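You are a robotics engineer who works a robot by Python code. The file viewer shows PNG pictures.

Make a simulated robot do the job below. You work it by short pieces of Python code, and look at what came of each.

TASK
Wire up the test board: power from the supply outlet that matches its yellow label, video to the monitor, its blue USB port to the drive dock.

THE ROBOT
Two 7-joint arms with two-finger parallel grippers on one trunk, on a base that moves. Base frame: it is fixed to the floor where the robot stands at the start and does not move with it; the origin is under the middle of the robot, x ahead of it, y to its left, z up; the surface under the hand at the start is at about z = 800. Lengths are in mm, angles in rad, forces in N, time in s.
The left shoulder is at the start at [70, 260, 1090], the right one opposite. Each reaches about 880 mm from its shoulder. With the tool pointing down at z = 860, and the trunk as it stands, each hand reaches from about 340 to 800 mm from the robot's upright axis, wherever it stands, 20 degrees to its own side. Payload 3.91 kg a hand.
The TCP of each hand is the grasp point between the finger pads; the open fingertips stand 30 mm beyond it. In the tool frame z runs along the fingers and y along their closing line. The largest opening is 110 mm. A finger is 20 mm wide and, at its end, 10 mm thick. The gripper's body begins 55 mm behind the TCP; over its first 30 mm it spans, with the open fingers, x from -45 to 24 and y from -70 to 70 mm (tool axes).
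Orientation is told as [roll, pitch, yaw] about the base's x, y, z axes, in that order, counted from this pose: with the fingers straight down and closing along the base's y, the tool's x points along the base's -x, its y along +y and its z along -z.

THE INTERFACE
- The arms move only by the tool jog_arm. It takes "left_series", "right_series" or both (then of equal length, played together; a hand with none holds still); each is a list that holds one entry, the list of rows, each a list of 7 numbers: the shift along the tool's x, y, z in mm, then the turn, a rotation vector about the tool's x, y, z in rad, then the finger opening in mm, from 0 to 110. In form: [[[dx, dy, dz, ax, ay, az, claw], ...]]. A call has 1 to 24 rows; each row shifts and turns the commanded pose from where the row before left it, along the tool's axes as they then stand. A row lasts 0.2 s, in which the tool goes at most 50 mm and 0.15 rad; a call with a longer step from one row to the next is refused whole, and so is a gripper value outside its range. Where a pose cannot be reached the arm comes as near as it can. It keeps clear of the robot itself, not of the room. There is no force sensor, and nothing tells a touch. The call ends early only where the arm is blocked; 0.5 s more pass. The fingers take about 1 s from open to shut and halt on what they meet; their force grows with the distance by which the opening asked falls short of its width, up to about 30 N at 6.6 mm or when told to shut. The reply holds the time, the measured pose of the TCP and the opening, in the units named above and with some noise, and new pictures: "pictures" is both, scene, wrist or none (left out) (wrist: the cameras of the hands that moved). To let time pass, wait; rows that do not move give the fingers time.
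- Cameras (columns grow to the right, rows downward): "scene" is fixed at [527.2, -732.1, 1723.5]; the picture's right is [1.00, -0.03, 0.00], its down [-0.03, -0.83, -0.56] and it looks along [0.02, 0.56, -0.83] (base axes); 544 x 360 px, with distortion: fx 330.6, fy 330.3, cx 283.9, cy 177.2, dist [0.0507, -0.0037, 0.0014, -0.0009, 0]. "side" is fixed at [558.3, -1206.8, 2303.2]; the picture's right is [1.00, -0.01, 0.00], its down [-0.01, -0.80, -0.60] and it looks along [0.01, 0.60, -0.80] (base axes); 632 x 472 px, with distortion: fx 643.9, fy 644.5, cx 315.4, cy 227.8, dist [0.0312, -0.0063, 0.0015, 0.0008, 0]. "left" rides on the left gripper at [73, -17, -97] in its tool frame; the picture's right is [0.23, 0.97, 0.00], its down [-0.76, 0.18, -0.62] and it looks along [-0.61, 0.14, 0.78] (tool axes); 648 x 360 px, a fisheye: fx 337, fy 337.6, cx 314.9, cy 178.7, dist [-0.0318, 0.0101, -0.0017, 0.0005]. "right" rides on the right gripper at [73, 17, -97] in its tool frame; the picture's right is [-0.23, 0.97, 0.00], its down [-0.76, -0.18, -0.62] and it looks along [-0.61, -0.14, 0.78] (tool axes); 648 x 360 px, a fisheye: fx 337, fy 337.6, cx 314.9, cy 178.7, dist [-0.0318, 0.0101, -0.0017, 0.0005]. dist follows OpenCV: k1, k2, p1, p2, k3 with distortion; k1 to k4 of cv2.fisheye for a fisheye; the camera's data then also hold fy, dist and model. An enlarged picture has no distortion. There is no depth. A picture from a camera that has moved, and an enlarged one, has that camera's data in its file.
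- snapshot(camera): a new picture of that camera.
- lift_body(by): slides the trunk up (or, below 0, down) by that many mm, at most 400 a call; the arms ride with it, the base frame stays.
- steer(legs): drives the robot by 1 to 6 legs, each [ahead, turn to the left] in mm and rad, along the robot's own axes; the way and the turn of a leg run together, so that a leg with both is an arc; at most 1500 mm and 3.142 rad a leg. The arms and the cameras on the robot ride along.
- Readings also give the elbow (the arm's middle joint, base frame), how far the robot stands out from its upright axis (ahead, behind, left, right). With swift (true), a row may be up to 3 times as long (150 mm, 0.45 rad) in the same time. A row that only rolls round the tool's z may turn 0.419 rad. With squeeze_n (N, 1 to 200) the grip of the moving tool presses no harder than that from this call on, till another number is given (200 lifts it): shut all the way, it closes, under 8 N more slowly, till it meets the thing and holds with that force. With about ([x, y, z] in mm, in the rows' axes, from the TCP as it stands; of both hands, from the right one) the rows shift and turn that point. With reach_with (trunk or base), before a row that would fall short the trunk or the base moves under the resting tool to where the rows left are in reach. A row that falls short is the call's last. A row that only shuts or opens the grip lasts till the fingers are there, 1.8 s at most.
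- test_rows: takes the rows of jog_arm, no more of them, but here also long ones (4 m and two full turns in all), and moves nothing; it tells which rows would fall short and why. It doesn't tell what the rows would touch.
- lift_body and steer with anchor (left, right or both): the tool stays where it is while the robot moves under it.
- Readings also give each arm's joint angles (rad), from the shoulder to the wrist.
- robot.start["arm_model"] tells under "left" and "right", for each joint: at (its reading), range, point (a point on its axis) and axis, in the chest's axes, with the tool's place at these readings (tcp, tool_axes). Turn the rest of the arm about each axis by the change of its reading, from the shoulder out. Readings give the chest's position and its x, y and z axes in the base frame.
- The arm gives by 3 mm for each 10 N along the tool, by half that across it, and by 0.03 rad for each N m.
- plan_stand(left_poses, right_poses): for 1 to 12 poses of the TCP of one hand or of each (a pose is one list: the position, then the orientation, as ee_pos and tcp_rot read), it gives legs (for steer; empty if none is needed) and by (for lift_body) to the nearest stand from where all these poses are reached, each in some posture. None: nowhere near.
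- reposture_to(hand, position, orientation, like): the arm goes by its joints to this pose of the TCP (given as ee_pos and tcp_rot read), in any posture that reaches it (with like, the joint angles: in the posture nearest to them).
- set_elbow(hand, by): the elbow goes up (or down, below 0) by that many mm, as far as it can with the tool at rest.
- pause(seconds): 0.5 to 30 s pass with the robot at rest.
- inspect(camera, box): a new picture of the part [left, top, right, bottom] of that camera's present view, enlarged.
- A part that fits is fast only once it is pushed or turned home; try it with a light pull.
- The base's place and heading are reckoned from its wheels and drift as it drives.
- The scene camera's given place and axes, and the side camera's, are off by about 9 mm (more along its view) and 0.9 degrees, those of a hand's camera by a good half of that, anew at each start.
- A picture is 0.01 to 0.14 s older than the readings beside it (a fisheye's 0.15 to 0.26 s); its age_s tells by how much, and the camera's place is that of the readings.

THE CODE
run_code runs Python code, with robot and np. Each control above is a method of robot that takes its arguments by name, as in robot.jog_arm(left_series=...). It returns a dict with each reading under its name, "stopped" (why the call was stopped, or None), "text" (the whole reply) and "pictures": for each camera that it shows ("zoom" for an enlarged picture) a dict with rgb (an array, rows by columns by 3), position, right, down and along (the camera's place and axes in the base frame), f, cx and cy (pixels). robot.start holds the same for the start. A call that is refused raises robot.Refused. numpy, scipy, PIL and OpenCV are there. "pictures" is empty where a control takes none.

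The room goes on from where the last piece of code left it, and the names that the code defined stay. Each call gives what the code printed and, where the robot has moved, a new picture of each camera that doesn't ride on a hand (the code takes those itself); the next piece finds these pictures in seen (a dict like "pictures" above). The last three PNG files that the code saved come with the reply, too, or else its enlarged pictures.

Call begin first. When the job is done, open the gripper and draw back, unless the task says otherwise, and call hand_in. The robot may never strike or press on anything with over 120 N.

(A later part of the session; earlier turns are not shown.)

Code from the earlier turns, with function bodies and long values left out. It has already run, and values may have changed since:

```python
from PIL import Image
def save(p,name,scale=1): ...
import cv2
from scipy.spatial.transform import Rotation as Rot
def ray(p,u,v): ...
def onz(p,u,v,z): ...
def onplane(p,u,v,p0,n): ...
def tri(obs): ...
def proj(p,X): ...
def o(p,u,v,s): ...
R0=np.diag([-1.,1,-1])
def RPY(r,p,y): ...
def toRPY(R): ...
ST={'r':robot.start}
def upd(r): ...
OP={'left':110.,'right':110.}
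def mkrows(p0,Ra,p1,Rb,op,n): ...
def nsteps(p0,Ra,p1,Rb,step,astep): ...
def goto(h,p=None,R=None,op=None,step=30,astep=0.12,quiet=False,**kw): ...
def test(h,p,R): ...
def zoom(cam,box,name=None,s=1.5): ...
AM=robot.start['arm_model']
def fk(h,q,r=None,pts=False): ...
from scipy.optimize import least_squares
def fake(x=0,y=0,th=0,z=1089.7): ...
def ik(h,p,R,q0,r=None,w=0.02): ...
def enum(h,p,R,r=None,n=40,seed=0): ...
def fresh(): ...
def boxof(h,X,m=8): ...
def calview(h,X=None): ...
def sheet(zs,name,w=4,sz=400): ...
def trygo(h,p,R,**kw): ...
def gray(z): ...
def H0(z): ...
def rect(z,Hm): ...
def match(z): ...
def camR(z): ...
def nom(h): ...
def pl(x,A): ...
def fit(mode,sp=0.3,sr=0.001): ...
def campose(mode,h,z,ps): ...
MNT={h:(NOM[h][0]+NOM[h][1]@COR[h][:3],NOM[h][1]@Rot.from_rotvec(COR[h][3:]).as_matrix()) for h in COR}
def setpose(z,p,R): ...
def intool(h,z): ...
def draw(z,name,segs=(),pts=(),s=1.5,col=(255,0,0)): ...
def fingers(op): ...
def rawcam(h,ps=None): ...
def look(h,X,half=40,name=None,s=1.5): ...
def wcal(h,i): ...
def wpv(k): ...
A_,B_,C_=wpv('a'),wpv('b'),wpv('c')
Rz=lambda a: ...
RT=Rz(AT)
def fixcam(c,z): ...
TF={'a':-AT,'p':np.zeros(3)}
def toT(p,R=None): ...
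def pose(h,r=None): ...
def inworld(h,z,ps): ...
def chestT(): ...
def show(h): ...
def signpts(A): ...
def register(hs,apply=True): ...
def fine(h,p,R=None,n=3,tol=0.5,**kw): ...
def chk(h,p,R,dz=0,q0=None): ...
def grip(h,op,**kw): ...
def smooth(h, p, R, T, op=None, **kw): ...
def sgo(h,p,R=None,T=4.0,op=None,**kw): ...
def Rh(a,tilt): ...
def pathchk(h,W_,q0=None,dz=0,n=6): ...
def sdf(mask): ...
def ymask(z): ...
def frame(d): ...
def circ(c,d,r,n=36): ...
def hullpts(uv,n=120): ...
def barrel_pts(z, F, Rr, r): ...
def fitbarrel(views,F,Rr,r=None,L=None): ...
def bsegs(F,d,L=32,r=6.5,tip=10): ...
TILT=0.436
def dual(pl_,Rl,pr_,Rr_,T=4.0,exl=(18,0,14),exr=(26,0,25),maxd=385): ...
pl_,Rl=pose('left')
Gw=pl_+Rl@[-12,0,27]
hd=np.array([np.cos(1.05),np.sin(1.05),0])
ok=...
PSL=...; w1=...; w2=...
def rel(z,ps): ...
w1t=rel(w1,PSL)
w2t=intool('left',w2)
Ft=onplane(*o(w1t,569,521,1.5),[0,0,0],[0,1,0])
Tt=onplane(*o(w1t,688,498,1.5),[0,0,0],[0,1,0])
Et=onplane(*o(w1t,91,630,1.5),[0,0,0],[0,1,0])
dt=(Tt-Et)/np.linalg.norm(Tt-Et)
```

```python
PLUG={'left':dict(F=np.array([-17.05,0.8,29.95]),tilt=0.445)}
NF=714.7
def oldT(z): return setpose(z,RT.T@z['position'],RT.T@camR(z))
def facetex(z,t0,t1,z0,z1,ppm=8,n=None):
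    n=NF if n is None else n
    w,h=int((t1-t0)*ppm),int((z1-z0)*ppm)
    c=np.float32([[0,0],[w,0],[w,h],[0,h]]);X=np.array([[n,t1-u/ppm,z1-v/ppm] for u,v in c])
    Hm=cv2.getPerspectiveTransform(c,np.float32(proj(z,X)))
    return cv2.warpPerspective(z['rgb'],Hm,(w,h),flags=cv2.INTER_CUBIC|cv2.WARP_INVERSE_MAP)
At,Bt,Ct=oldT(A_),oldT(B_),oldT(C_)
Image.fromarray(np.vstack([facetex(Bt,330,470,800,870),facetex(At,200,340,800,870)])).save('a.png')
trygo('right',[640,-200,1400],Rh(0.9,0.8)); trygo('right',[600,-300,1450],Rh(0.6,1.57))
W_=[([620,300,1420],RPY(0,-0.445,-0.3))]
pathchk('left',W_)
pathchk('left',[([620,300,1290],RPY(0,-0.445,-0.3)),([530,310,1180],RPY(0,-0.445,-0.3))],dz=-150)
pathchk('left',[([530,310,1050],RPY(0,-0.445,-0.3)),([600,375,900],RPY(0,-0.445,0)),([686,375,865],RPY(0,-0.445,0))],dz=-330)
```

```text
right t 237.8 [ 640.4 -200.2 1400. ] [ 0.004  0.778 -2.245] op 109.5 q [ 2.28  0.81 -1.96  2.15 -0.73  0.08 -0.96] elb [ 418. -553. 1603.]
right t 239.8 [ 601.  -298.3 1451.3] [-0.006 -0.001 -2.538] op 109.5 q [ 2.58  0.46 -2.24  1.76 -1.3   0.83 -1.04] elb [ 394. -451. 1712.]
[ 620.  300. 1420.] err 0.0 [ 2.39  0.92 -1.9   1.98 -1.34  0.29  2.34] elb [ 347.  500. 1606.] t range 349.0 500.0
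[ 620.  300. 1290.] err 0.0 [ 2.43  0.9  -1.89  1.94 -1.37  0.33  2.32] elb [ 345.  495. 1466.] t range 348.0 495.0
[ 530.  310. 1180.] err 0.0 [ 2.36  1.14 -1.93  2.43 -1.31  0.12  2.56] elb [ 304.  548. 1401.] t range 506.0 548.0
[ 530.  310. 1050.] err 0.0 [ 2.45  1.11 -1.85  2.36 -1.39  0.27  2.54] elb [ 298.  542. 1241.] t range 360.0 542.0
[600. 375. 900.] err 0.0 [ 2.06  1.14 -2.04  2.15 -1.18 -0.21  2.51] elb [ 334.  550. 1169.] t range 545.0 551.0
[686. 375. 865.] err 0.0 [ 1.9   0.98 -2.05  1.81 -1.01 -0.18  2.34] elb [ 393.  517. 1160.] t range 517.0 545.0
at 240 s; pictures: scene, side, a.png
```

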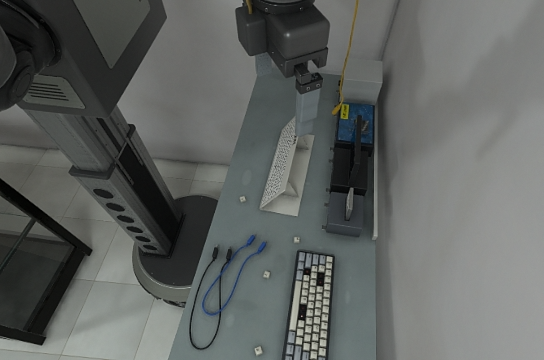

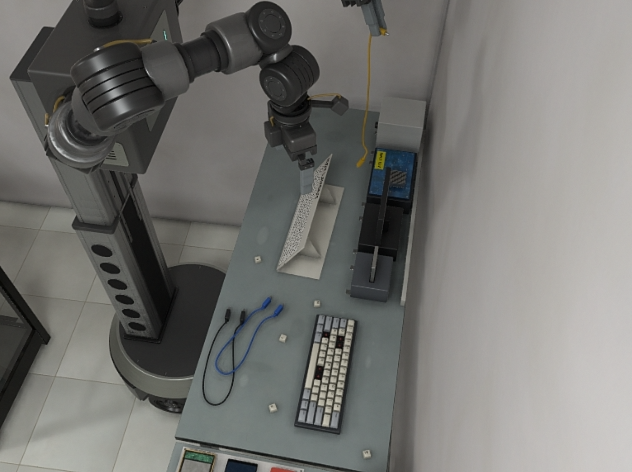

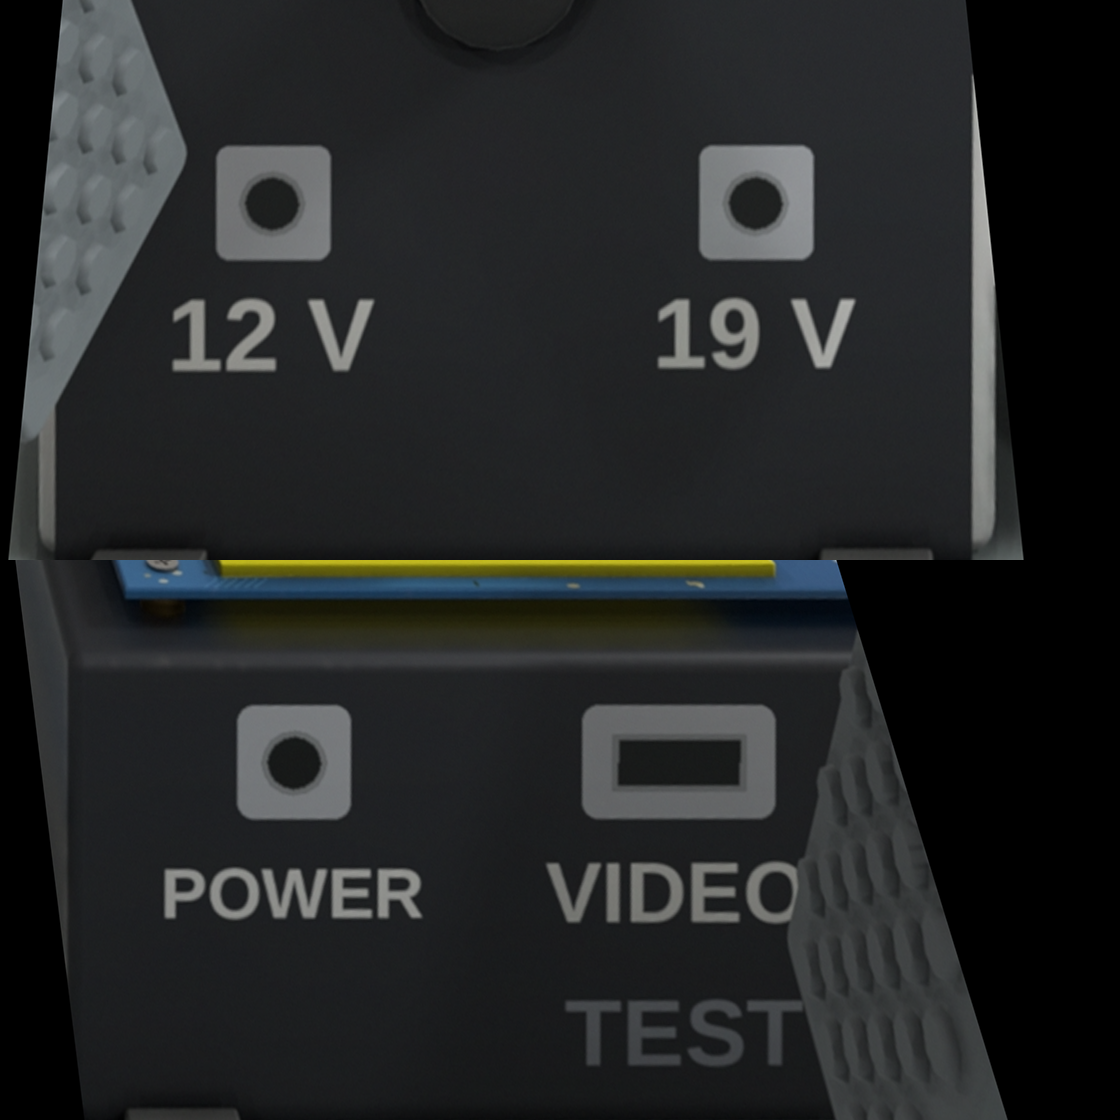

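```python
def ikq3(h,p,R,r,q3,q0):
    lim=np.array(AM[h]['range']);q0=np.clip(q0,lim[:,0]+1e-3,lim[:,1]-1e-3)
    def f(q):
        X,RR=fk(h,q,r); return np.r_[(X-p),300*Rot.from_matrix(RR@R.T).as_rotvec(),2*(q[2]-q3)]
    s=least_squares(f,q0,bounds=(lim[:,0],lim[:,1]),max_nfev=40); return s.x,np.linalg.norm(s.fun[:6])
Ps=[([560,300,1000],RPY(0,-0.445,-0.3)),([686,375,865],RPY(0,-0.445,0)),([560,300,835],RPY(0,-0.25,0)),([690,303,868],RPY(0,-0.25,0))]
for b in [(112,-48,0),(40,-60,0),(40,-140,0),(100,-200,0),(100,-260,0),(60,-100,0.3),(112,-48,0.5),(112,-100,0.5),(112,-48,-0.4)]:
  for zt in (1090,1250):
    out=[]
    for p,R in Ps:
        r=fake(b[0],b[1],b[2],zt);q,e=ikq3('left',np.array(p,float),R,r,-2.15,np.array([2.1,0.7,-2.1,1.6,-1.1,0.2,2.3]));out.append('%d(e%d q7 %.1f)'%(fk('left',q,r,True)[2][3][1],e,q[6]))
    print(b,zt,out)
```

```text
(112, -48, 0) 1090 ['530(e0 q7 2.5)', '516(e0 q7 2.4)', '503(e0 q7 2.8)', '453(e0 q7 2.6)']
(112, -48, 0) 1250 ['541(e0 q7 2.4)', '505(e0 q7 2.2)', '494(e0 q7 2.6)', '443(e0 q7 2.4)']
(40, -60, 0) 1090 ['500(e0 q7 2.3)', '470(e0 q7 2.2)', '474(e0 q7 2.6)', '403(e0 q7 2.4)']
(40, -60, 0) 1250 ['512(e0 q7 2.2)', '455(e0 q7 2.2)', '461(e0 q7 2.5)', '391(e0 q7 2.3)']
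(40, -140, 0) 1090 ['452(e0 q7 2.1)', '412(e0 q7 2.0)', '434(e0 q7 2.4)', '355(e0 q7 2.1)']
(40, -140, 0) 1250 ['464(e0 q7 2.0)', '395(e0 q7 2.0)', '419(e0 q7 2.2)', '342(e0 q7 2.1)']
(100, -200, 0) 1090 ['424(e0 q7 1.9)', '395(e0 q7 1.9)', '416(e0 q7 2.2)', '354(e0 q7 2.1)']
(100, -200, 0) 1250 ['433(e0 q7 1.8)', '381(e0 q7 1.9)', '403(e0 q7 2.1)', '343(e0 q7 2.0)']
(100, -260, 0) 1090 ['369(e0 q7 1.7)', '336(e0 q7 1.7)', '364(e0 q7 2.0)', '303(e0 q7 1.9)']
(100, -260, 0) 1250 ['376(e0 q7 1.6)', '321(e0 q7 1.8)', '352(e0 q7 1.9)', '291(e0 q7 1.9)']
(60, -100, 0.3) 1090 ['440(e0 q7 2.2)', '400(e0 q7 2.1)', '423(e0 q7 2.5)', '327(e0 q7 2.2)']
(60, -100, 0.3) 1250 ['462(e0 q7 2.1)', '384(e0 q7 2.0)', '415(e0 q7 2.3)', '310(e0 q7 2.1)']
(112, -48, 0.5) 1090 ['446(e0 q7 2.4)', '426(e0 q7 2.3)', '434(e0 q7 2.6)', '350(e0 q7 2.3)']
(112, -48, 0.5) 1250 ['476(e0 q7 2.3)', '416(e0 q7 2.1)', '436(e0 q7 2.4)', '338(e0 q7 2.2)']
(112, -100, 0.5) 1090 ['422(e0 q7 2.2)', '391(e0 q7 2.1)', '412(e0 q7 2.5)', '319(e0 q7 2.2)']
(112, -100, 0.5) 1250 ['451(e0 q7 2.1)', '377(e0 q7 2.0)', '410(e0 q7 2.3)', '303(e0 q7 2.0)']
(112, -48, -0.4) 1090 ['471(e95 q7 2.8)', '522(e0 q7 2.3)', '329(e0 q7 2.5)', '485(e0 q7 2.6)']
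(112, -48, -0.4) 1250 ['444(e7 q7 2.0)', '514(e0 q7 2.1)', '501(e0 q7 2.4)', '470(e0 q7 2.4)']
at 240 s; pictures: none, as the robot has not moved
```

```python
def base():
    c=chestT();return np.r_[c['chest position'],np.arctan2(c['chest axes'][0][1],c['chest axes'][0][0])]
sgo('left',[670,60,1500],RPY(0,-0.445,-0.7),3)
r=upd(robot.steer(legs=[[0,-1.25],[70,0],[0,1.65]])); print(base(),r['stands out']);show('left');show('right')
```

```text
left t 243.1 [ 670.5   59.6 1500.8] [ 0.001 -0.452 -0.7  ] op 10.5 q [ 2.37  0.35 -1.79  1.58 -1.2   0.51  2.23] elb [ 434.  325. 1682.]
[ 138.084 -111.684 1423.7      0.456] [597.0, 284.0, 435.0, 485.0]
left t 251.6 [ 601.2  222.1 1500.6] [ 0.    -0.449 -0.268] op 10.5 q [ 2.37  0.35 -1.79  1.57 -1.2   0.51  2.22] elb [ 277.  360. 1680.]
right t 251.6 [ 686.3 -133.6 1450.3] [-0.004 -0.004 -2.106] op 109.5 q [ 2.58  0.46 -2.24  1.76 -1.31  0.83 -1.04] elb [ 565. -358. 1712.]
at 252 s; pictures: scene, side
```

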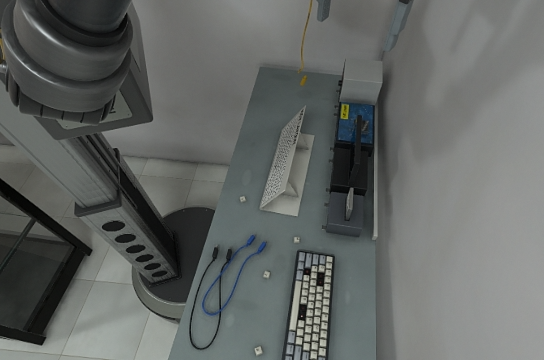

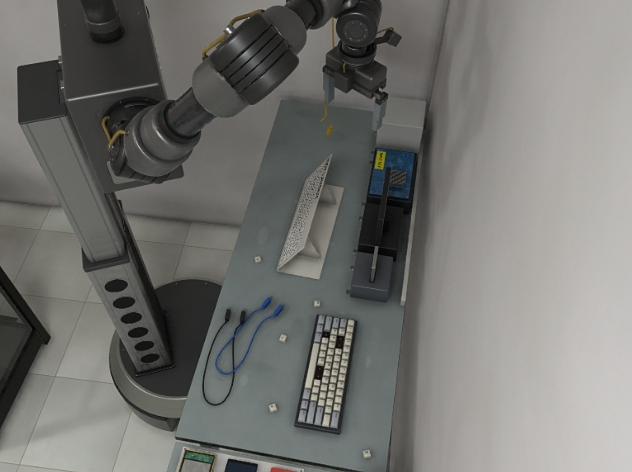

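```python
trygo('left',[620,310,1480],RPY(0,-0.445,-0.2),step=15)
trygo('right',[600,-130,1250],Rh(1.0,1.2))
r=upd(robot.lift_body(by=-120));show('left');show('right')
register(['right']);print(TF,base())
```

```text
left t 256.6 [ 619.4  308.2 1478.5] [-0.003 -0.445 -0.197] op 10.5 q [ 2.31  0.42 -1.89  1.43 -1.22  0.5   2.05] elb [ 275.  386. 1661.]
[600, -130, 1250] right hand would fall short: row 5 (row 5: joint 3, 4 at its end (1 is at the shoulder); short by 8.0 mm and 0.017 rad; the last pose is in reach with the trunk moved by -50.0 mm; with reach_with the robot looks for a place from which the rows are in reach)
left t 258.6 [ 617.9  309.1 1359.7] [-0.003 -0.445 -0.197] op 10.5 q [ 2.32  0.42 -1.91  1.43 -1.2   0.51  2.05] elb [ 275.  386. 1544.]
right t 258.6 [ 685.7 -134.5 1331.4] [-0.004 -0.002 -2.106] op 109.5 q [ 2.58  0.46 -2.24  1.76 -1.31  0.83 -1.05] elb [ 562. -355. 1595.]
seen sign offset [ 0.753 -2.884 -0.817 -0.008] rms px 0.08757992552309318 [53]
{'a': np.float64(0.20396097272664618), 'p': array([ 0.69 , -2.323,  0.   ])} [ 139.711 -111.63  1304.5      0.464]
at 259 s; pictures: scene, side, 367_zoom.png
```

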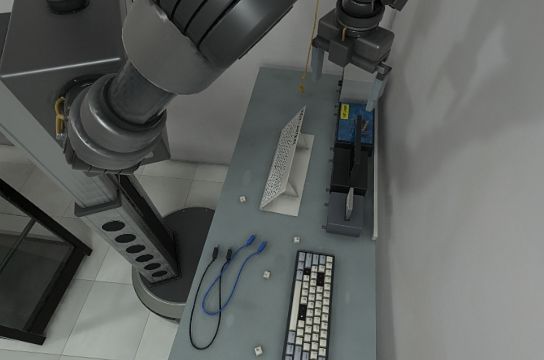

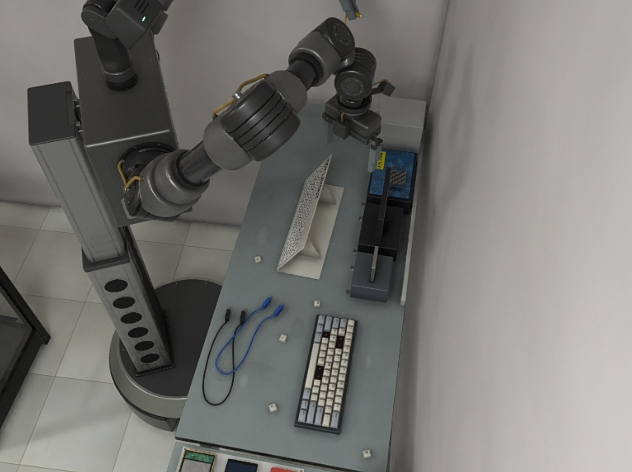

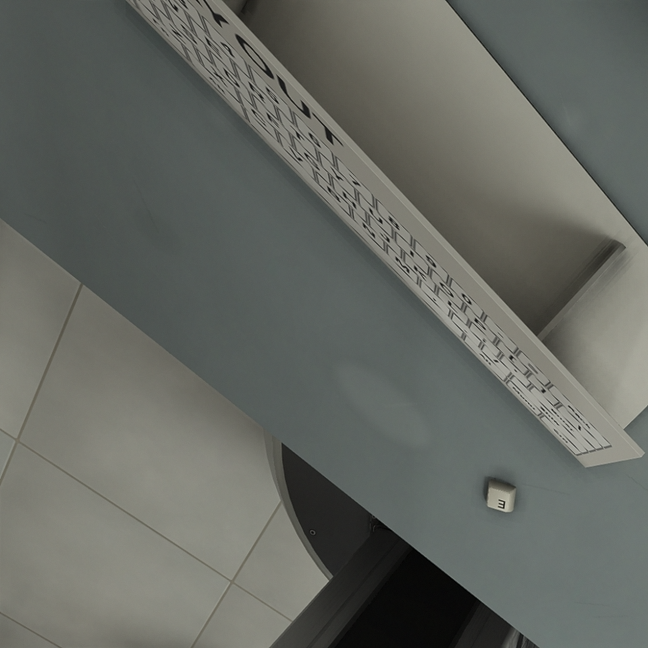

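```python
upd(robot.pause(seconds=10))
r=upd(robot.lift_body(by=-80));show('left')
upd(robot.pause(seconds=3))
Rl=RPY(0,-0.445,-0.2)
sgo('left',[605,310,1252],Rl,2)
sgo('left',[540,315,1185],Rl,3)
s1=zoom('side',[270,70,400,200],'a.png',1.5)
print(ST['r']['stands out'])
```

```text
left t 273.9 [ 614.1  312.2 1278.5] [-0.003 -0.445 -0.189] op 10.5 q [ 2.31  0.42 -1.91  1.44 -1.19  0.5   2.06] elb [ 272.  386. 1464.]
left t 279.2 [ 604.8  311.  1251.3] [ 0.004 -0.441 -0.201] op 10.5 q [ 2.28  0.47 -1.88  1.55 -1.18  0.43  2.1 ] elb [ 264.  403. 1448.]
left t 283.2 [ 540.8  314.1 1186.1] [-0.001 -0.448 -0.206] op 10.5 q [ 2.24  0.66 -1.87  1.92 -1.12  0.27  2.25] elb [ 219.  453. 1412.]
[584.0, 284.0, 543.0, 486.0]
at 283 s; pictures: scene, side, a.png
```

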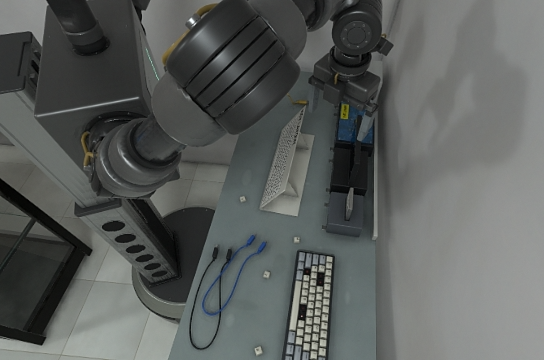

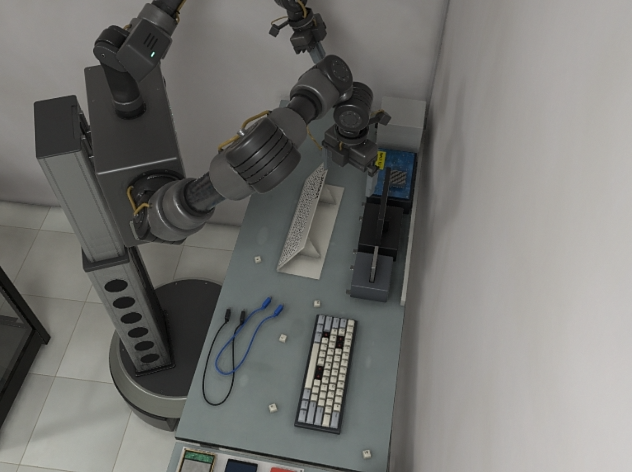

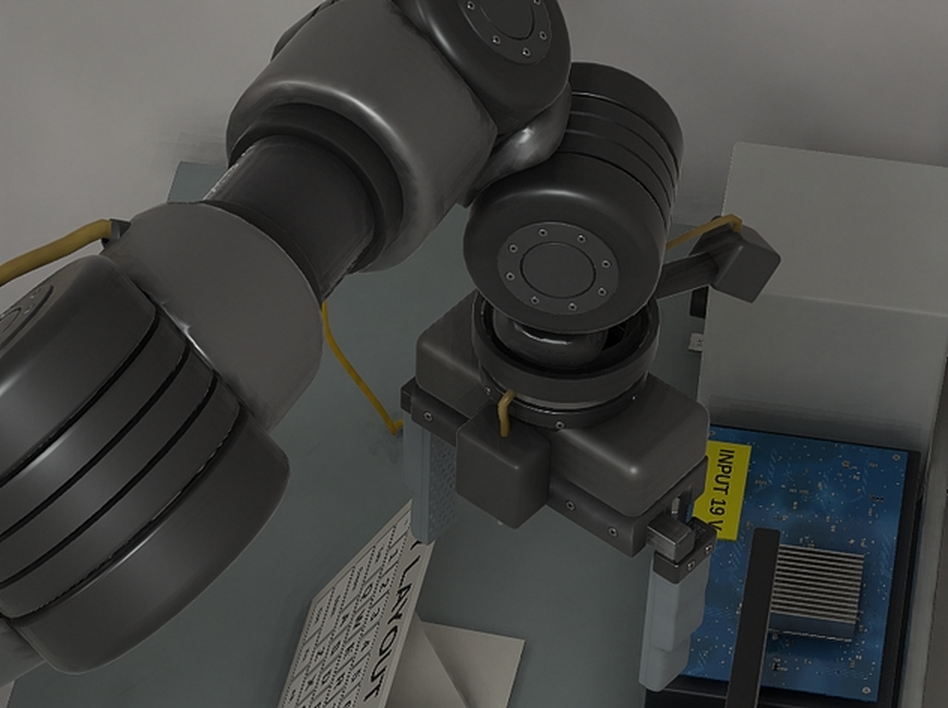

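```python
r=upd(robot.lift_body(by=-130));show('left');show('right')
def plugpose(h,port,gap,yaw=0.0,roll=0.0):
    # TCP pose that puts the plug body's front face `gap` mm before the port
    R=RPY(0,0,yaw)@R0.T@Rot.from_euler('x',roll).as_matrix()@RPY(0,-PLUG[h]['tilt'],0); return np.array(port,float)-[gap,0,0]-R@PLUG[h]['F'],R
P19=np.array([NF,375.6,844.6]);PPW=np.array([NF,303.2,844.7])
sgo('left',[570,350,960],RPY(0,-0.445,-0.1),3)
p,R=plugpose('left',P19+[0,0,15],55);sgo('left',p,R,3)
fresh();print(ST['r']['stands out'])
f1=look('left',[[NF,290,810],[NF,450,810],[NF,290,860],[NF,450,860]],name='a.png')
Image.fromarray(facetex(f1,280,460,800,870,6)).save('b.png')
```

```text
left t 285.4 [ 541.1  313.9 1056.7] [-0.001 -0.448 -0.206] op 10.5 q [ 2.24  0.66 -1.87  1.92 -1.12  0.27  2.24] elb [ 216.  455. 1284.]
right t 285.4 [ 687.4 -130.8 1120.8] [-0.004 -0.002 -2.098] op 109.5 q [ 2.58  0.46 -2.24  1.76 -1.3   0.83 -1.04] elb [ 563. -354. 1378.]
left t 288.8 [569.9 350.6 958.2] [-0.005 -0.447 -0.098] op 10.5 q [ 2.04  0.66 -1.95  1.84 -1.02  0.07  2.22] elb [ 246.  469. 1230.]
left t 291.9 [631.  375.5 882. ] [ 0.008 -0.445  0.001] op 10.5 q [ 1.86  0.54 -2.01  1.58 -0.92 -0.01  2.17] elb [ 301.  449. 1179.]
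[684.0, 284.0, 512.0, 486.0]
at 292 s; pictures: scene, side, a.png, b.png
```

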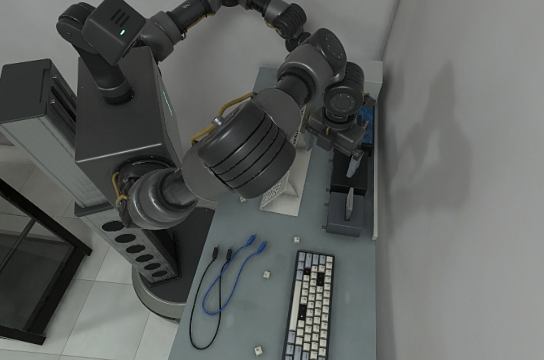

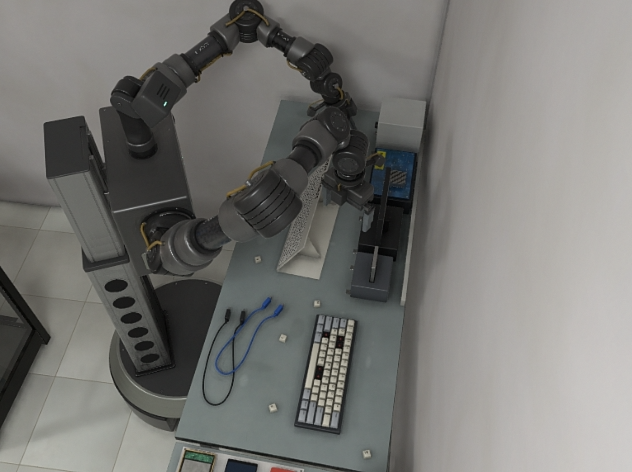

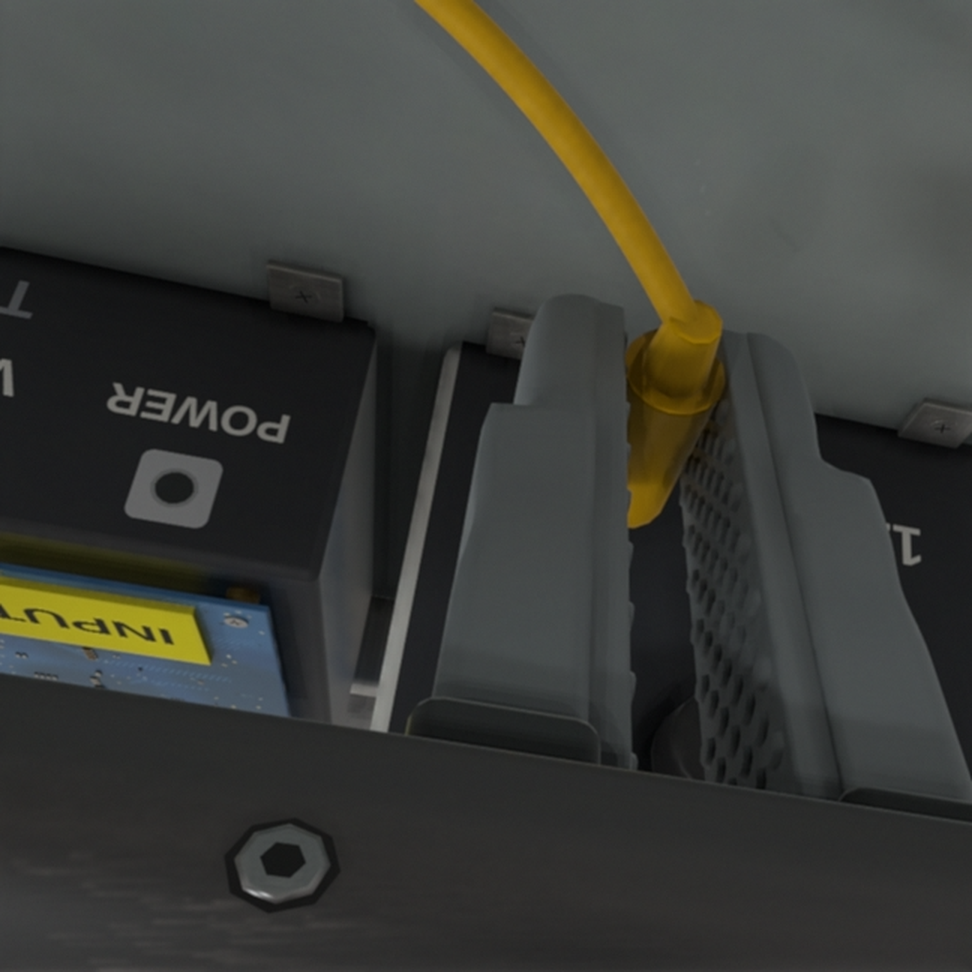

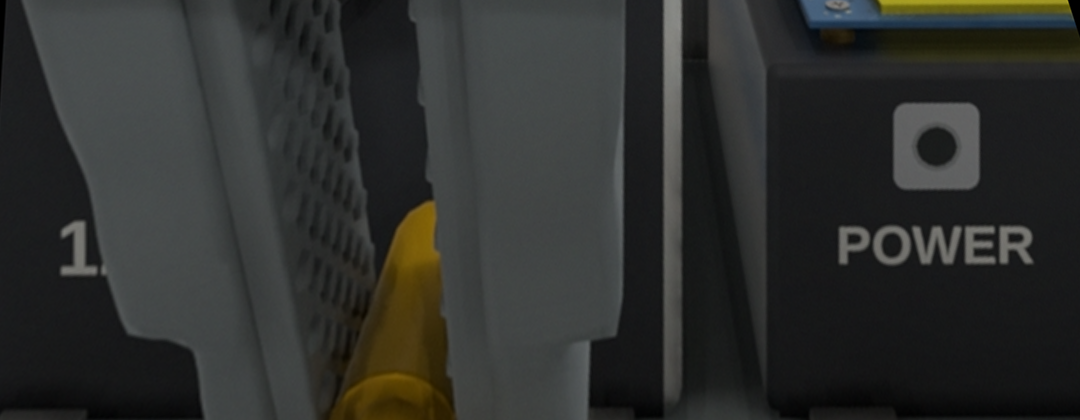

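```python
PPM=6;T0,T1,Z0,Z1=-190,470,803,856
def ftex(z): return cv2.cvtColor(facetex(z,T0,T1,Z0,Z1,PPM),cv2.COLOR_RGB2GRAY)
def tcol(t): return int((T1-t)*PPM)
REF=np.zeros(ftex(At).shape,np.uint8);RM=np.zeros_like(REF)
def addref(z,t0,t1):
    REF[:,tcol(t1):tcol(t0)]=ftex(z)[:,tcol(t1):tcol(t0)];RM[30:-30,tcol(t1)+30:tcol(t0)-30]=255
    global RP
    RP=cv2.goodFeaturesToTrack(cv2.GaussianBlur(REF,(5,5),0),300,0.03,22,mask=RM)[:,0].round().astype(int)
addref(At,243,328);addref(Bt,352,446)
def locate(z,srch=4,verbose=True):
    z0=z;x=np.zeros(6)
    def cam(x): return setpose(z0,z0['position']+x[:3],Rot.from_rotvec(x[3:]).as_matrix()@camR(z0))
    for it,s in enumerate((int(srch*PPM),5)):
        z=cam(x);im=np.pad(ftex(z),60);A=[];B=[]
        for u,v in RP:
            T=REF[v-24:v+25,u-24:u+25];S=im[60+v-24-s:60+v+25+s,60+u-24-s:60+u+25+s]
            if S.std()<3: continue
            c=cv2.matchTemplate(S,T,cv2.TM_CCOEFF_NORMED);j,i=np.unravel_index(c.argmax(),c.shape)
            if c[j,i]>0.9 and 0<i<2*s and 0<j<2*s:
                dx=0.5*(c[j,i-1]-c[j,i+1])/(c[j,i-1]-2*c[j,i]+c[j,i+1]);dy=0.5*(c[j-1,i]-c[j+1,i])/(c[j-1,i]-2*c[j,i]+c[j+1,i])
                A.append([NF,T1-u/PPM,Z1-v/PPM]);B.append([NF,T1-(u+i-s+dx)/PPM,Z1-(v+j-s+dy)/PPM])
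        if len(A)<4: print('too few matches',len(A));return None
        A=np.array(A);uv=proj(z,np.array(B))
        f=lambda x:np.r_[(proj(cam(x),A)-uv).ravel()/0.3,x[:3]/3,x[3:5]/0.0012,x[5]/0.003]
        so=least_squares(f,x,loss='soft_l1',x_scale=[1,1,1,.003,.003,.003]);x=so.x
    if verbose: print('locate: n',len(A),'t span',A[:,1].min().round(),A[:,1].max().round(),'corr',x[:3],x[3:]*1000,'med px',np.median(abs(so.fun[:-6]*0.3)).round(2))
    return cam(x)
def tooltrue(h,zc):
    R=camR(zc)@MNT[h][1].T; return zc['position']-R@MNT[h][0],R
def plugstate(h,port,span=(-90,80),name=None,ps=None):
    z=look(h,[[NF,port[1]+span[0],812],[NF,port[1]+span[1],812],[NF,port[1]+span[0],855],[NF,port[1]+span[1],855]],name=name);zc=locate(z)
    if zc is None: return None
    p,R=tooltrue(h,zc);P=PLUG[h];d=R@[-np.cos(P['tilt']),0,np.sin(P['tilt'])];F=p+R@P['F']
    e=F-port;tip=e+d*9
    print('front-port',e.round(2),'tip lateral',tip[1:].round(2),'dir yaw/pitch',np.round([d[1],d[2]],3),'roll',R[2,1].round(3),'| true-read',(p-pose(h)[0]).round(2))
    return dict(e=e,tip=tip,d=d,p=p,R=R,z=zc)
st=plugstate('left',P19,(-130,80))
Image.fromarray(REF[:,:1600]).save('a.png')
```

```text
locate: n 30 t span 248.0 318.0 corr [ 1.105 -0.629 -1.387] [ 0.712 -0.037 -1.876] med px 0.03
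front-port [-54.99   0.27  15.9 ] tip lateral [ 0.3 15.9] dir yaw/pitch [ 0.003 -0.   ] roll 0.008 | true-read [ 0.58 -0.52 -1.61]
at 292 s; pictures: a.png
```

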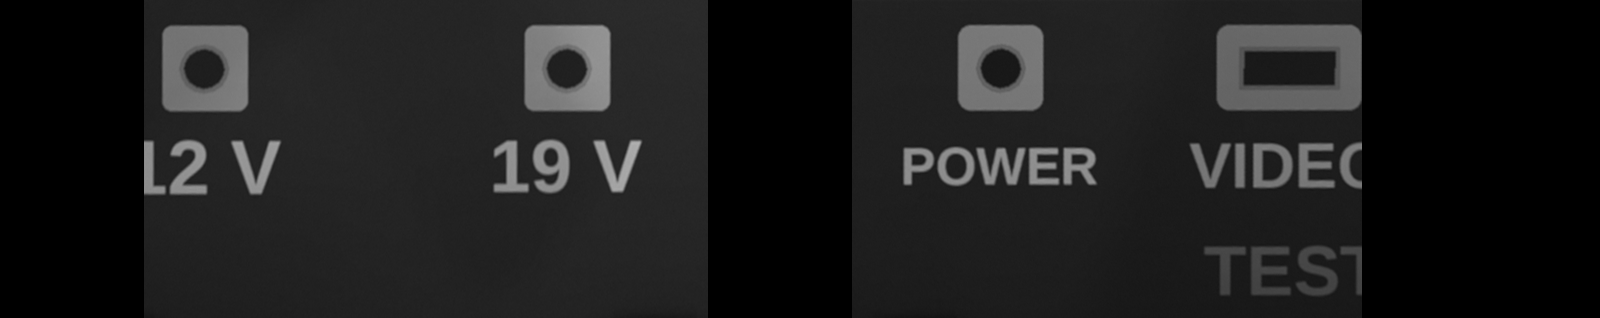

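```python
def nudge(h,d,R=None,n=1,**kw):
    p0,Ra=pose(h);Rb=Ra if R is None else R
    return upd(robot.jog_arm(**{h+'_series':[mkrows(p0,Ra,p0+np.array(d,float),Rb,OP[h],n)]},**kw))
def align(h,port,gap,span=(-130,80),it=4,tol=0.3):
    for i in range(it+1):
        fresh();st=plugstate(h,port,span)
        if st is None: return None
        want=np.array([-gap,0,0.]);err=want-np.r_[st['e'][0],st['tip'][1:]]
        Rw=RPY(0,-PLUG[h]['tilt'],0);rv=Rot.from_matrix(Rw@st['R'].T).as_rotvec()
        if (np.abs(err[1:]).max()<tol and abs(err[0])<1 and np.linalg.norm(rv)<0.015) or i==it: return st
        if np.linalg.norm(rv)<0.012: rv*=0
        dR=Rot.from_rotvec(rv).as_matrix();arm=(port+st['tip'])-st['p']
        nudge(h,err+arm-dR@arm,dR@pose(h)[1],n=max(2,int(np.linalg.norm(err)/8)+1))
trygo('right',[680,-40,1080],Rh(1.2,0.6));trygo('right',[670,90,1040],Rh(1.3,0.1))
st=align('left',P19,25,it=2,tol=0.6)
st=align('left',P19,13)
look('right',[P19+[-10,0,0]],25,'a.png');show('left')
```

```text
right t 294.7 [ 679.9  -41.5 1078.9] [-0.001  0.975 -1.945] op 109.5 q [ 2.3   0.92 -1.98  2.31 -0.65 -0.18 -0.87] elb [ 621. -480. 1256.]
right t 296.2 [ 670.7   92.  1041. ] [-0.003  1.468 -1.848] op 109.5 q [ 1.68  0.74 -1.87  2.17  0.14 -0.59 -1.57] elb [ 688. -383. 1122.]
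locate: n 30 t span 248.0 318.0 corr [ 1.608 -1.06  -1.302] [ 0.744 -0.    -2.091] med px 0.03
front-port [-54.78   0.2   15.49] tip lateral [ 0.23 15.48] dir yaw/pitch [ 0.003 -0.   ] roll 0.008 | true-read [ 1.39 -1.47 -1.12]
locate: n 36 t span 248.0 440.0 corr [ 1.373 -1.114 -1.029] [ 0.189 -0.058 -1.244] med px 0.05
front-port [-24.59  -0.43  -0.38] tip lateral [-0.41 -0.39] dir yaw/pitch [ 0.003 -0.001] roll 0.008 | true-read [ 1.36 -1.12 -0.77]
locate: n 36 t span 248.0 440.0 corr [ 1.375 -1.131 -0.991] [ 0.266 -0.036 -1.285] med px 0.04
front-port [-24.6   -0.34  -0.24] tip lateral [-0.31 -0.24] dir yaw/pitch [ 0.003 -0.001] roll 0.008 | true-read [ 1.36 -1.13 -0.73]
locate: n 39 t span 248.0 440.0 corr [ 0.761 -0.431 -0.799] [ 0.165  0.118 -1.455] med px 0.04
front-port [-12.95  -0.88  -0.57] tip lateral [-0.85 -0.57] dir yaw/pitch [0.003 0.001] roll 0.008 | true-read [ 1.1   0.07 -0.6 ]
locate: n 38 t span 248.0 440.0 corr [ 1.05  -1.074 -1.57 ] [ 0.081  0.197 -1.625] med px 0.04
front-port [-12.98   0.34   0.23] tip lateral [0.37 0.24] dir yaw/pitch [0.003 0.001] roll 0.008 | true-read [ 1.27 -0.72 -1.3 ]
locate: n 38 t span 248.0 440.0 corr [ 1.035 -1.04  -1.528] [ 0.046  0.204 -1.684] med px 0.04
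front-port [-12.97   0.25   0.17] tip lateral [0.28 0.17] dir yaw/pitch [0.003 0.001] roll 0.008 | true-read [ 1.26 -0.71 -1.27]
left t 302.5 [672.2 375.5 865.7] [ 0.009 -0.447  0.001] op 10.5 q [ 1.8   0.44 -2.    1.38 -0.89  0.04  2.1 ] elb [ 337.  427. 1159.]
at 303 s; pictures: scene, side, a.png
```

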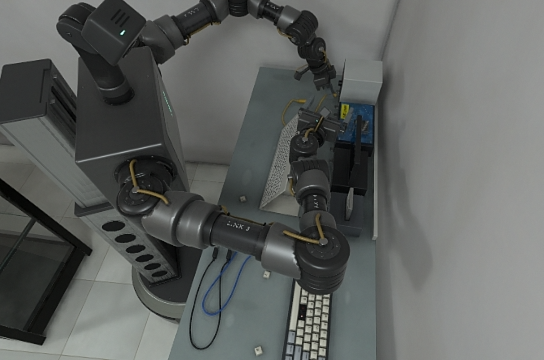

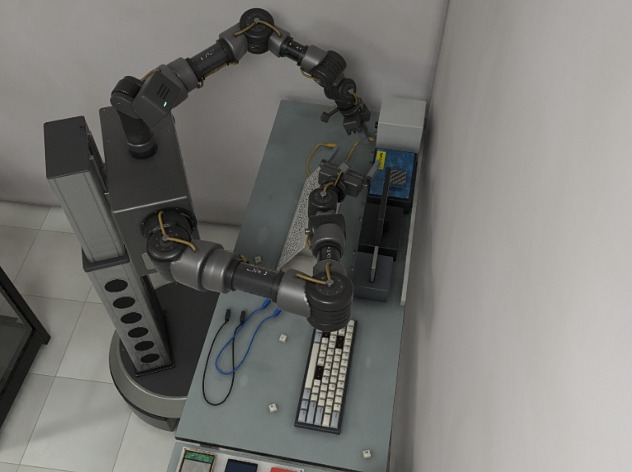

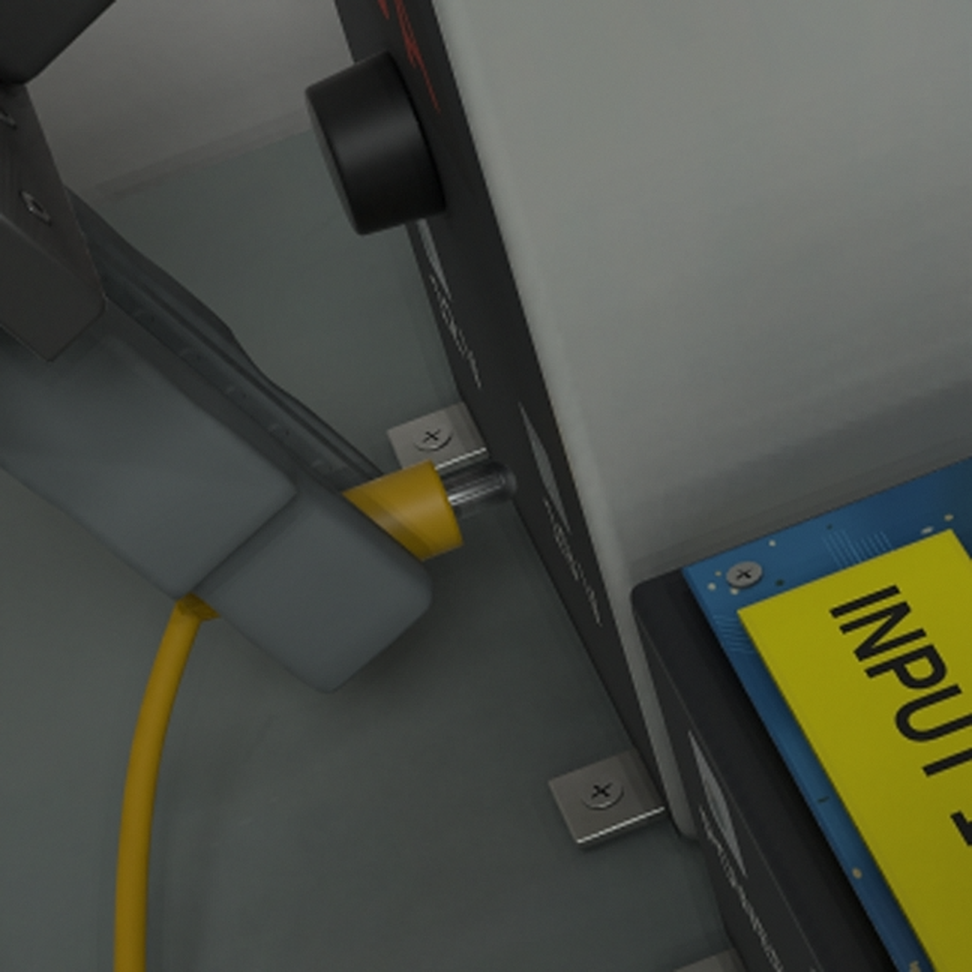

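```python
def push(h,port,dx,span=(-130,80),lat=(0,0),n=None):
    nudge(h,[dx,lat[0],lat[1]],n=n or max(2,int(abs(dx)/1.5)));fresh();return plugstate(h,port,span)
zs=[]
st=push('left',P19,5.5);zs.append(look('right',[P19+[-10,0,0]],22))
if abs(st['e'][0]+7.5)<1.5:
    st=push('left',P19,4.5);zs.append(look('right',[P19+[-10,0,0]],22))
sheet(zs,'a.png',2,640)
```

```text
locate: n 39 t span 248.0 440.0 corr [ 0.487 -0.22  -0.384] [ 1.22  -0.097 -1.019] med px 0.04
front-port [-7.44  0.31 -0.21] tip lateral [ 0.35 -0.25] dir yaw/pitch [ 0.004 -0.005] roll 0.009 | true-read [ 1.34 -0.42  0.33]
locate: n 39 t span 248.0 440.0 corr [ 1.364 -0.763 -1.286] [ 0.626  0.06  -1.362] med px 0.04
front-port [-5.43  0.31 -0.17] tip lateral [ 0.37 -0.24] dir yaw/pitch [ 0.006 -0.007] roll 0.01 | true-read [ 1.39 -0.19 -0.78]
at 305 s; pictures: scene, side, a.png
```

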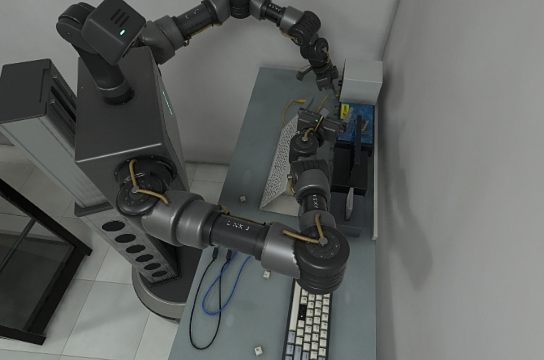

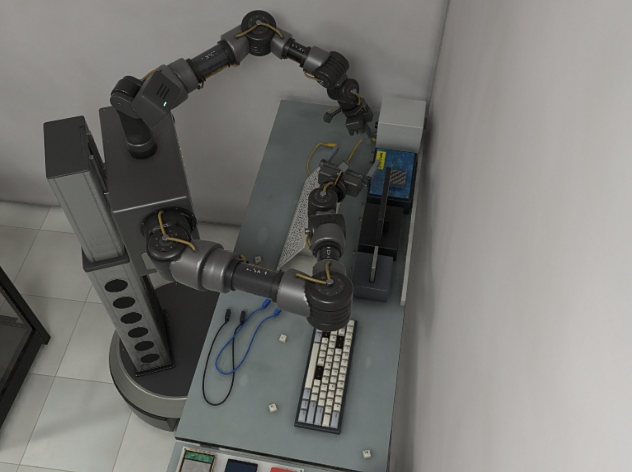

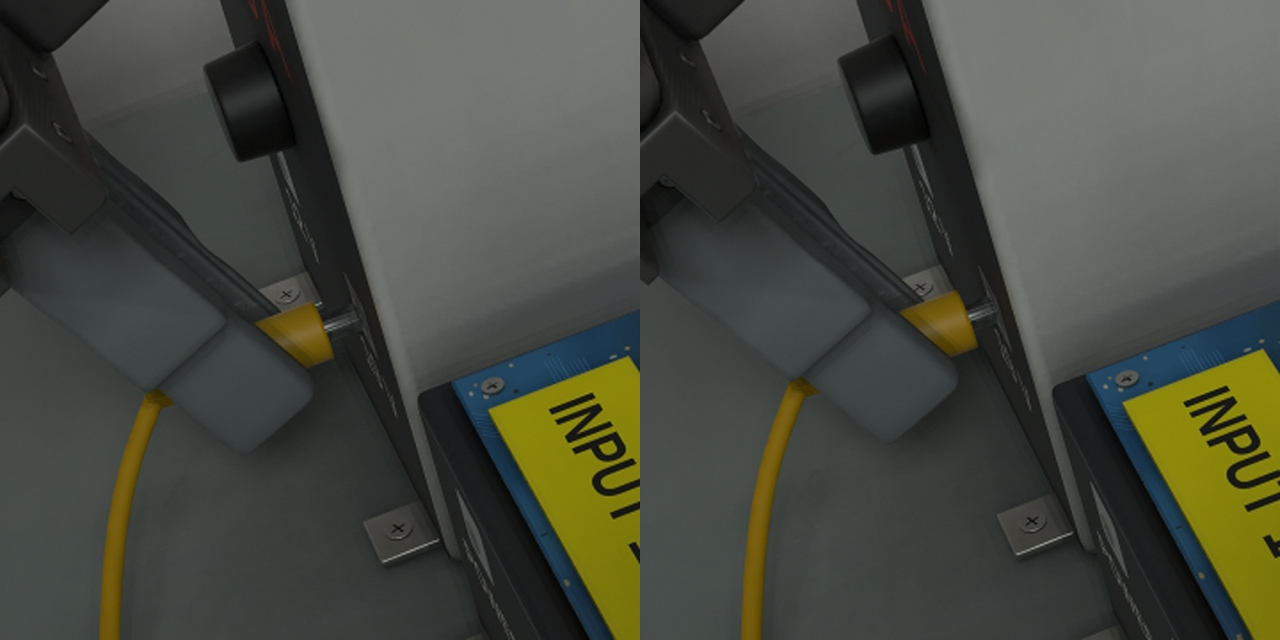

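```python
zs=[]
for i in range(2):
    st=push('left',P19,2.5);zs.append(look('right',[P19+[-10,0,0]],22))
sheet(zs,'a.png',2,640)
z=zoom('left',[290,70,400,180]);draw(intool('left',z),'b.png',bsegs(PLUG['left']['F'],np.array([-np.cos(.445),0,np.sin(.445)]),28,5.9,9))
```

```text
locate: n 39 t span 248.0 440.0 corr [ 0.67  -1.129 -0.258] [-0.861  0.186 -2.629] med px 0.04
front-port [-4.31  0.31 -0.14] tip lateral [ 0.35 -0.24] dir yaw/pitch [ 0.004 -0.011] roll 0.008 | true-read [ 1.04 -1.03 -0.06]
locate: n 39 t span 248.0 440.0 corr [ 0.84  -0.96  -0.397] [-0.324  0.042 -2.038] med px 0.04
front-port [-3.44  0.35 -0.15] tip lateral [ 0.38 -0.25] dir yaw/pitch [ 0.004 -0.011] roll 0.008 | true-read [ 1.05 -0.76 -0.95]
at 307 s; pictures: scene, side, a.png, b.png
```

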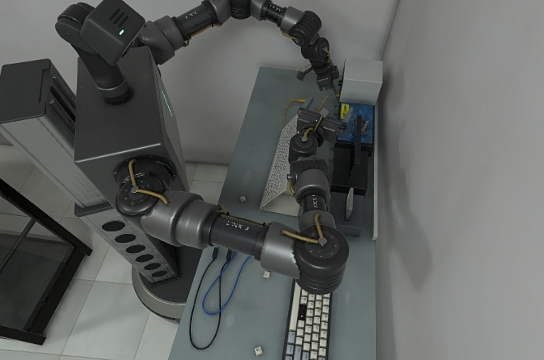

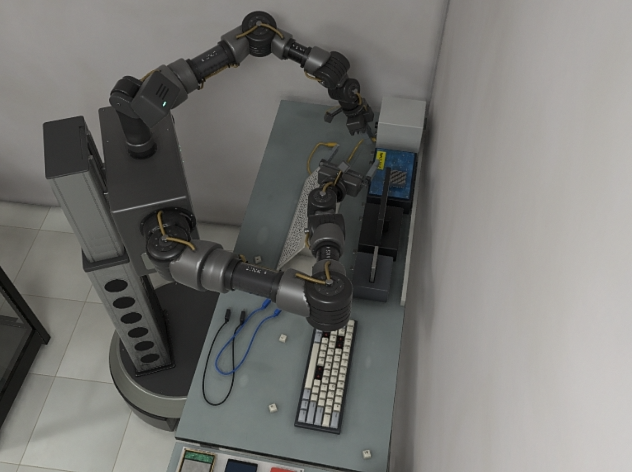

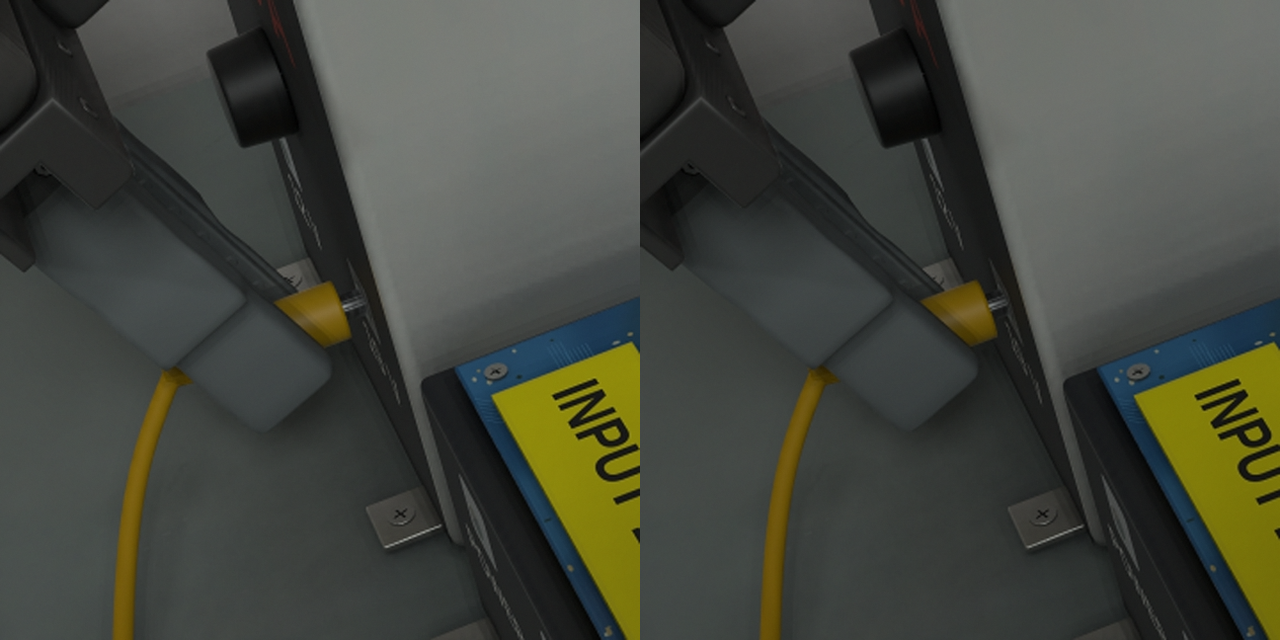

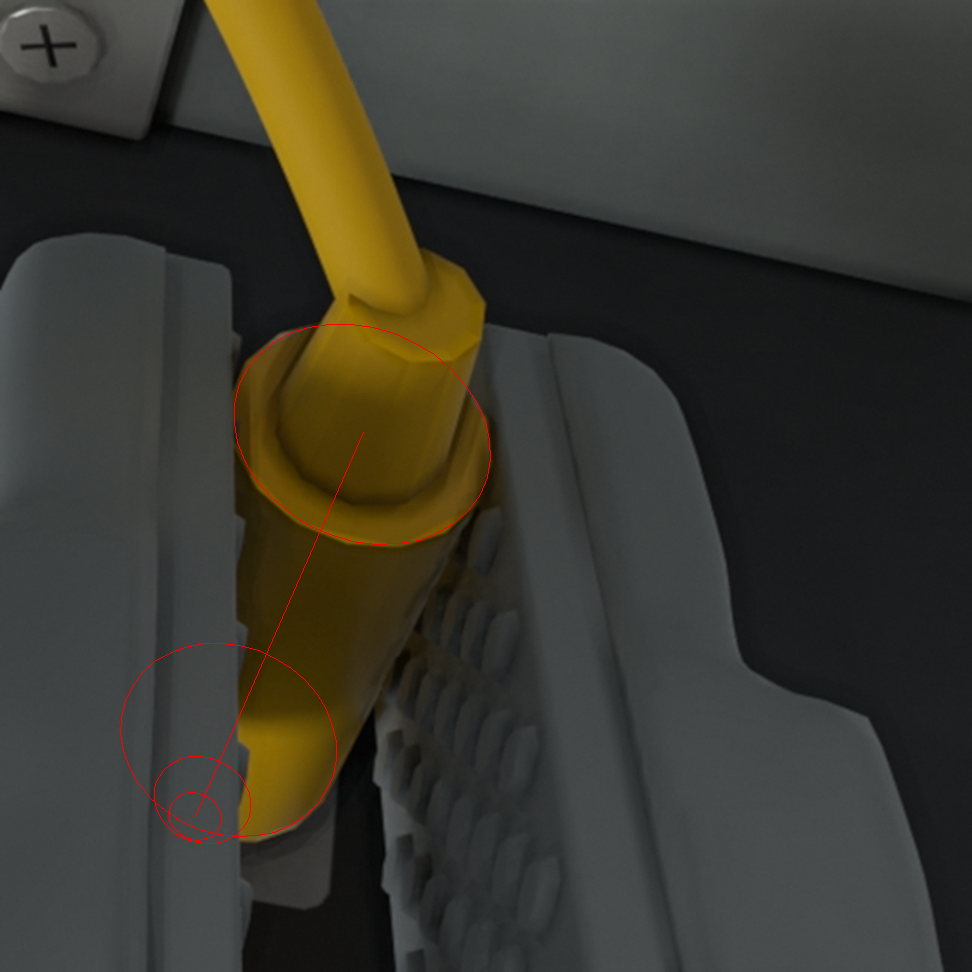

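```python
zs=[]
for i in range(2):
    st=push('left',P19,2.0);zs.append(look('right',[P19+[-10,0,0]],22))
    if st['e'][0]>-0.8: break
sheet(zs,'a.png',2,640)
def inhand(name='b.png'):
    z=zoom('left',[290,70,400,180]);t=PLUG['left']['tilt'];draw(intool('left',z),name,bsegs(PLUG['left']['F'],np.array([-np.cos(t),0,np.sin(t)]),28,5.9,9))
inhand()
```

```text
locate: n 39 t span 248.0 440.0 corr [ 0.298 -0.598 -0.256] [ 0.864  0.218 -2.973] med px 0.03
front-port [ 0.64  0.39 -0.2 ] tip lateral [ 0.42 -0.27] dir yaw/pitch [ 0.003 -0.008] roll 0.008 | true-read [ 0.07 -0.82  0.4 ]
at 309 s; pictures: scene, side, a.png, b.png
```

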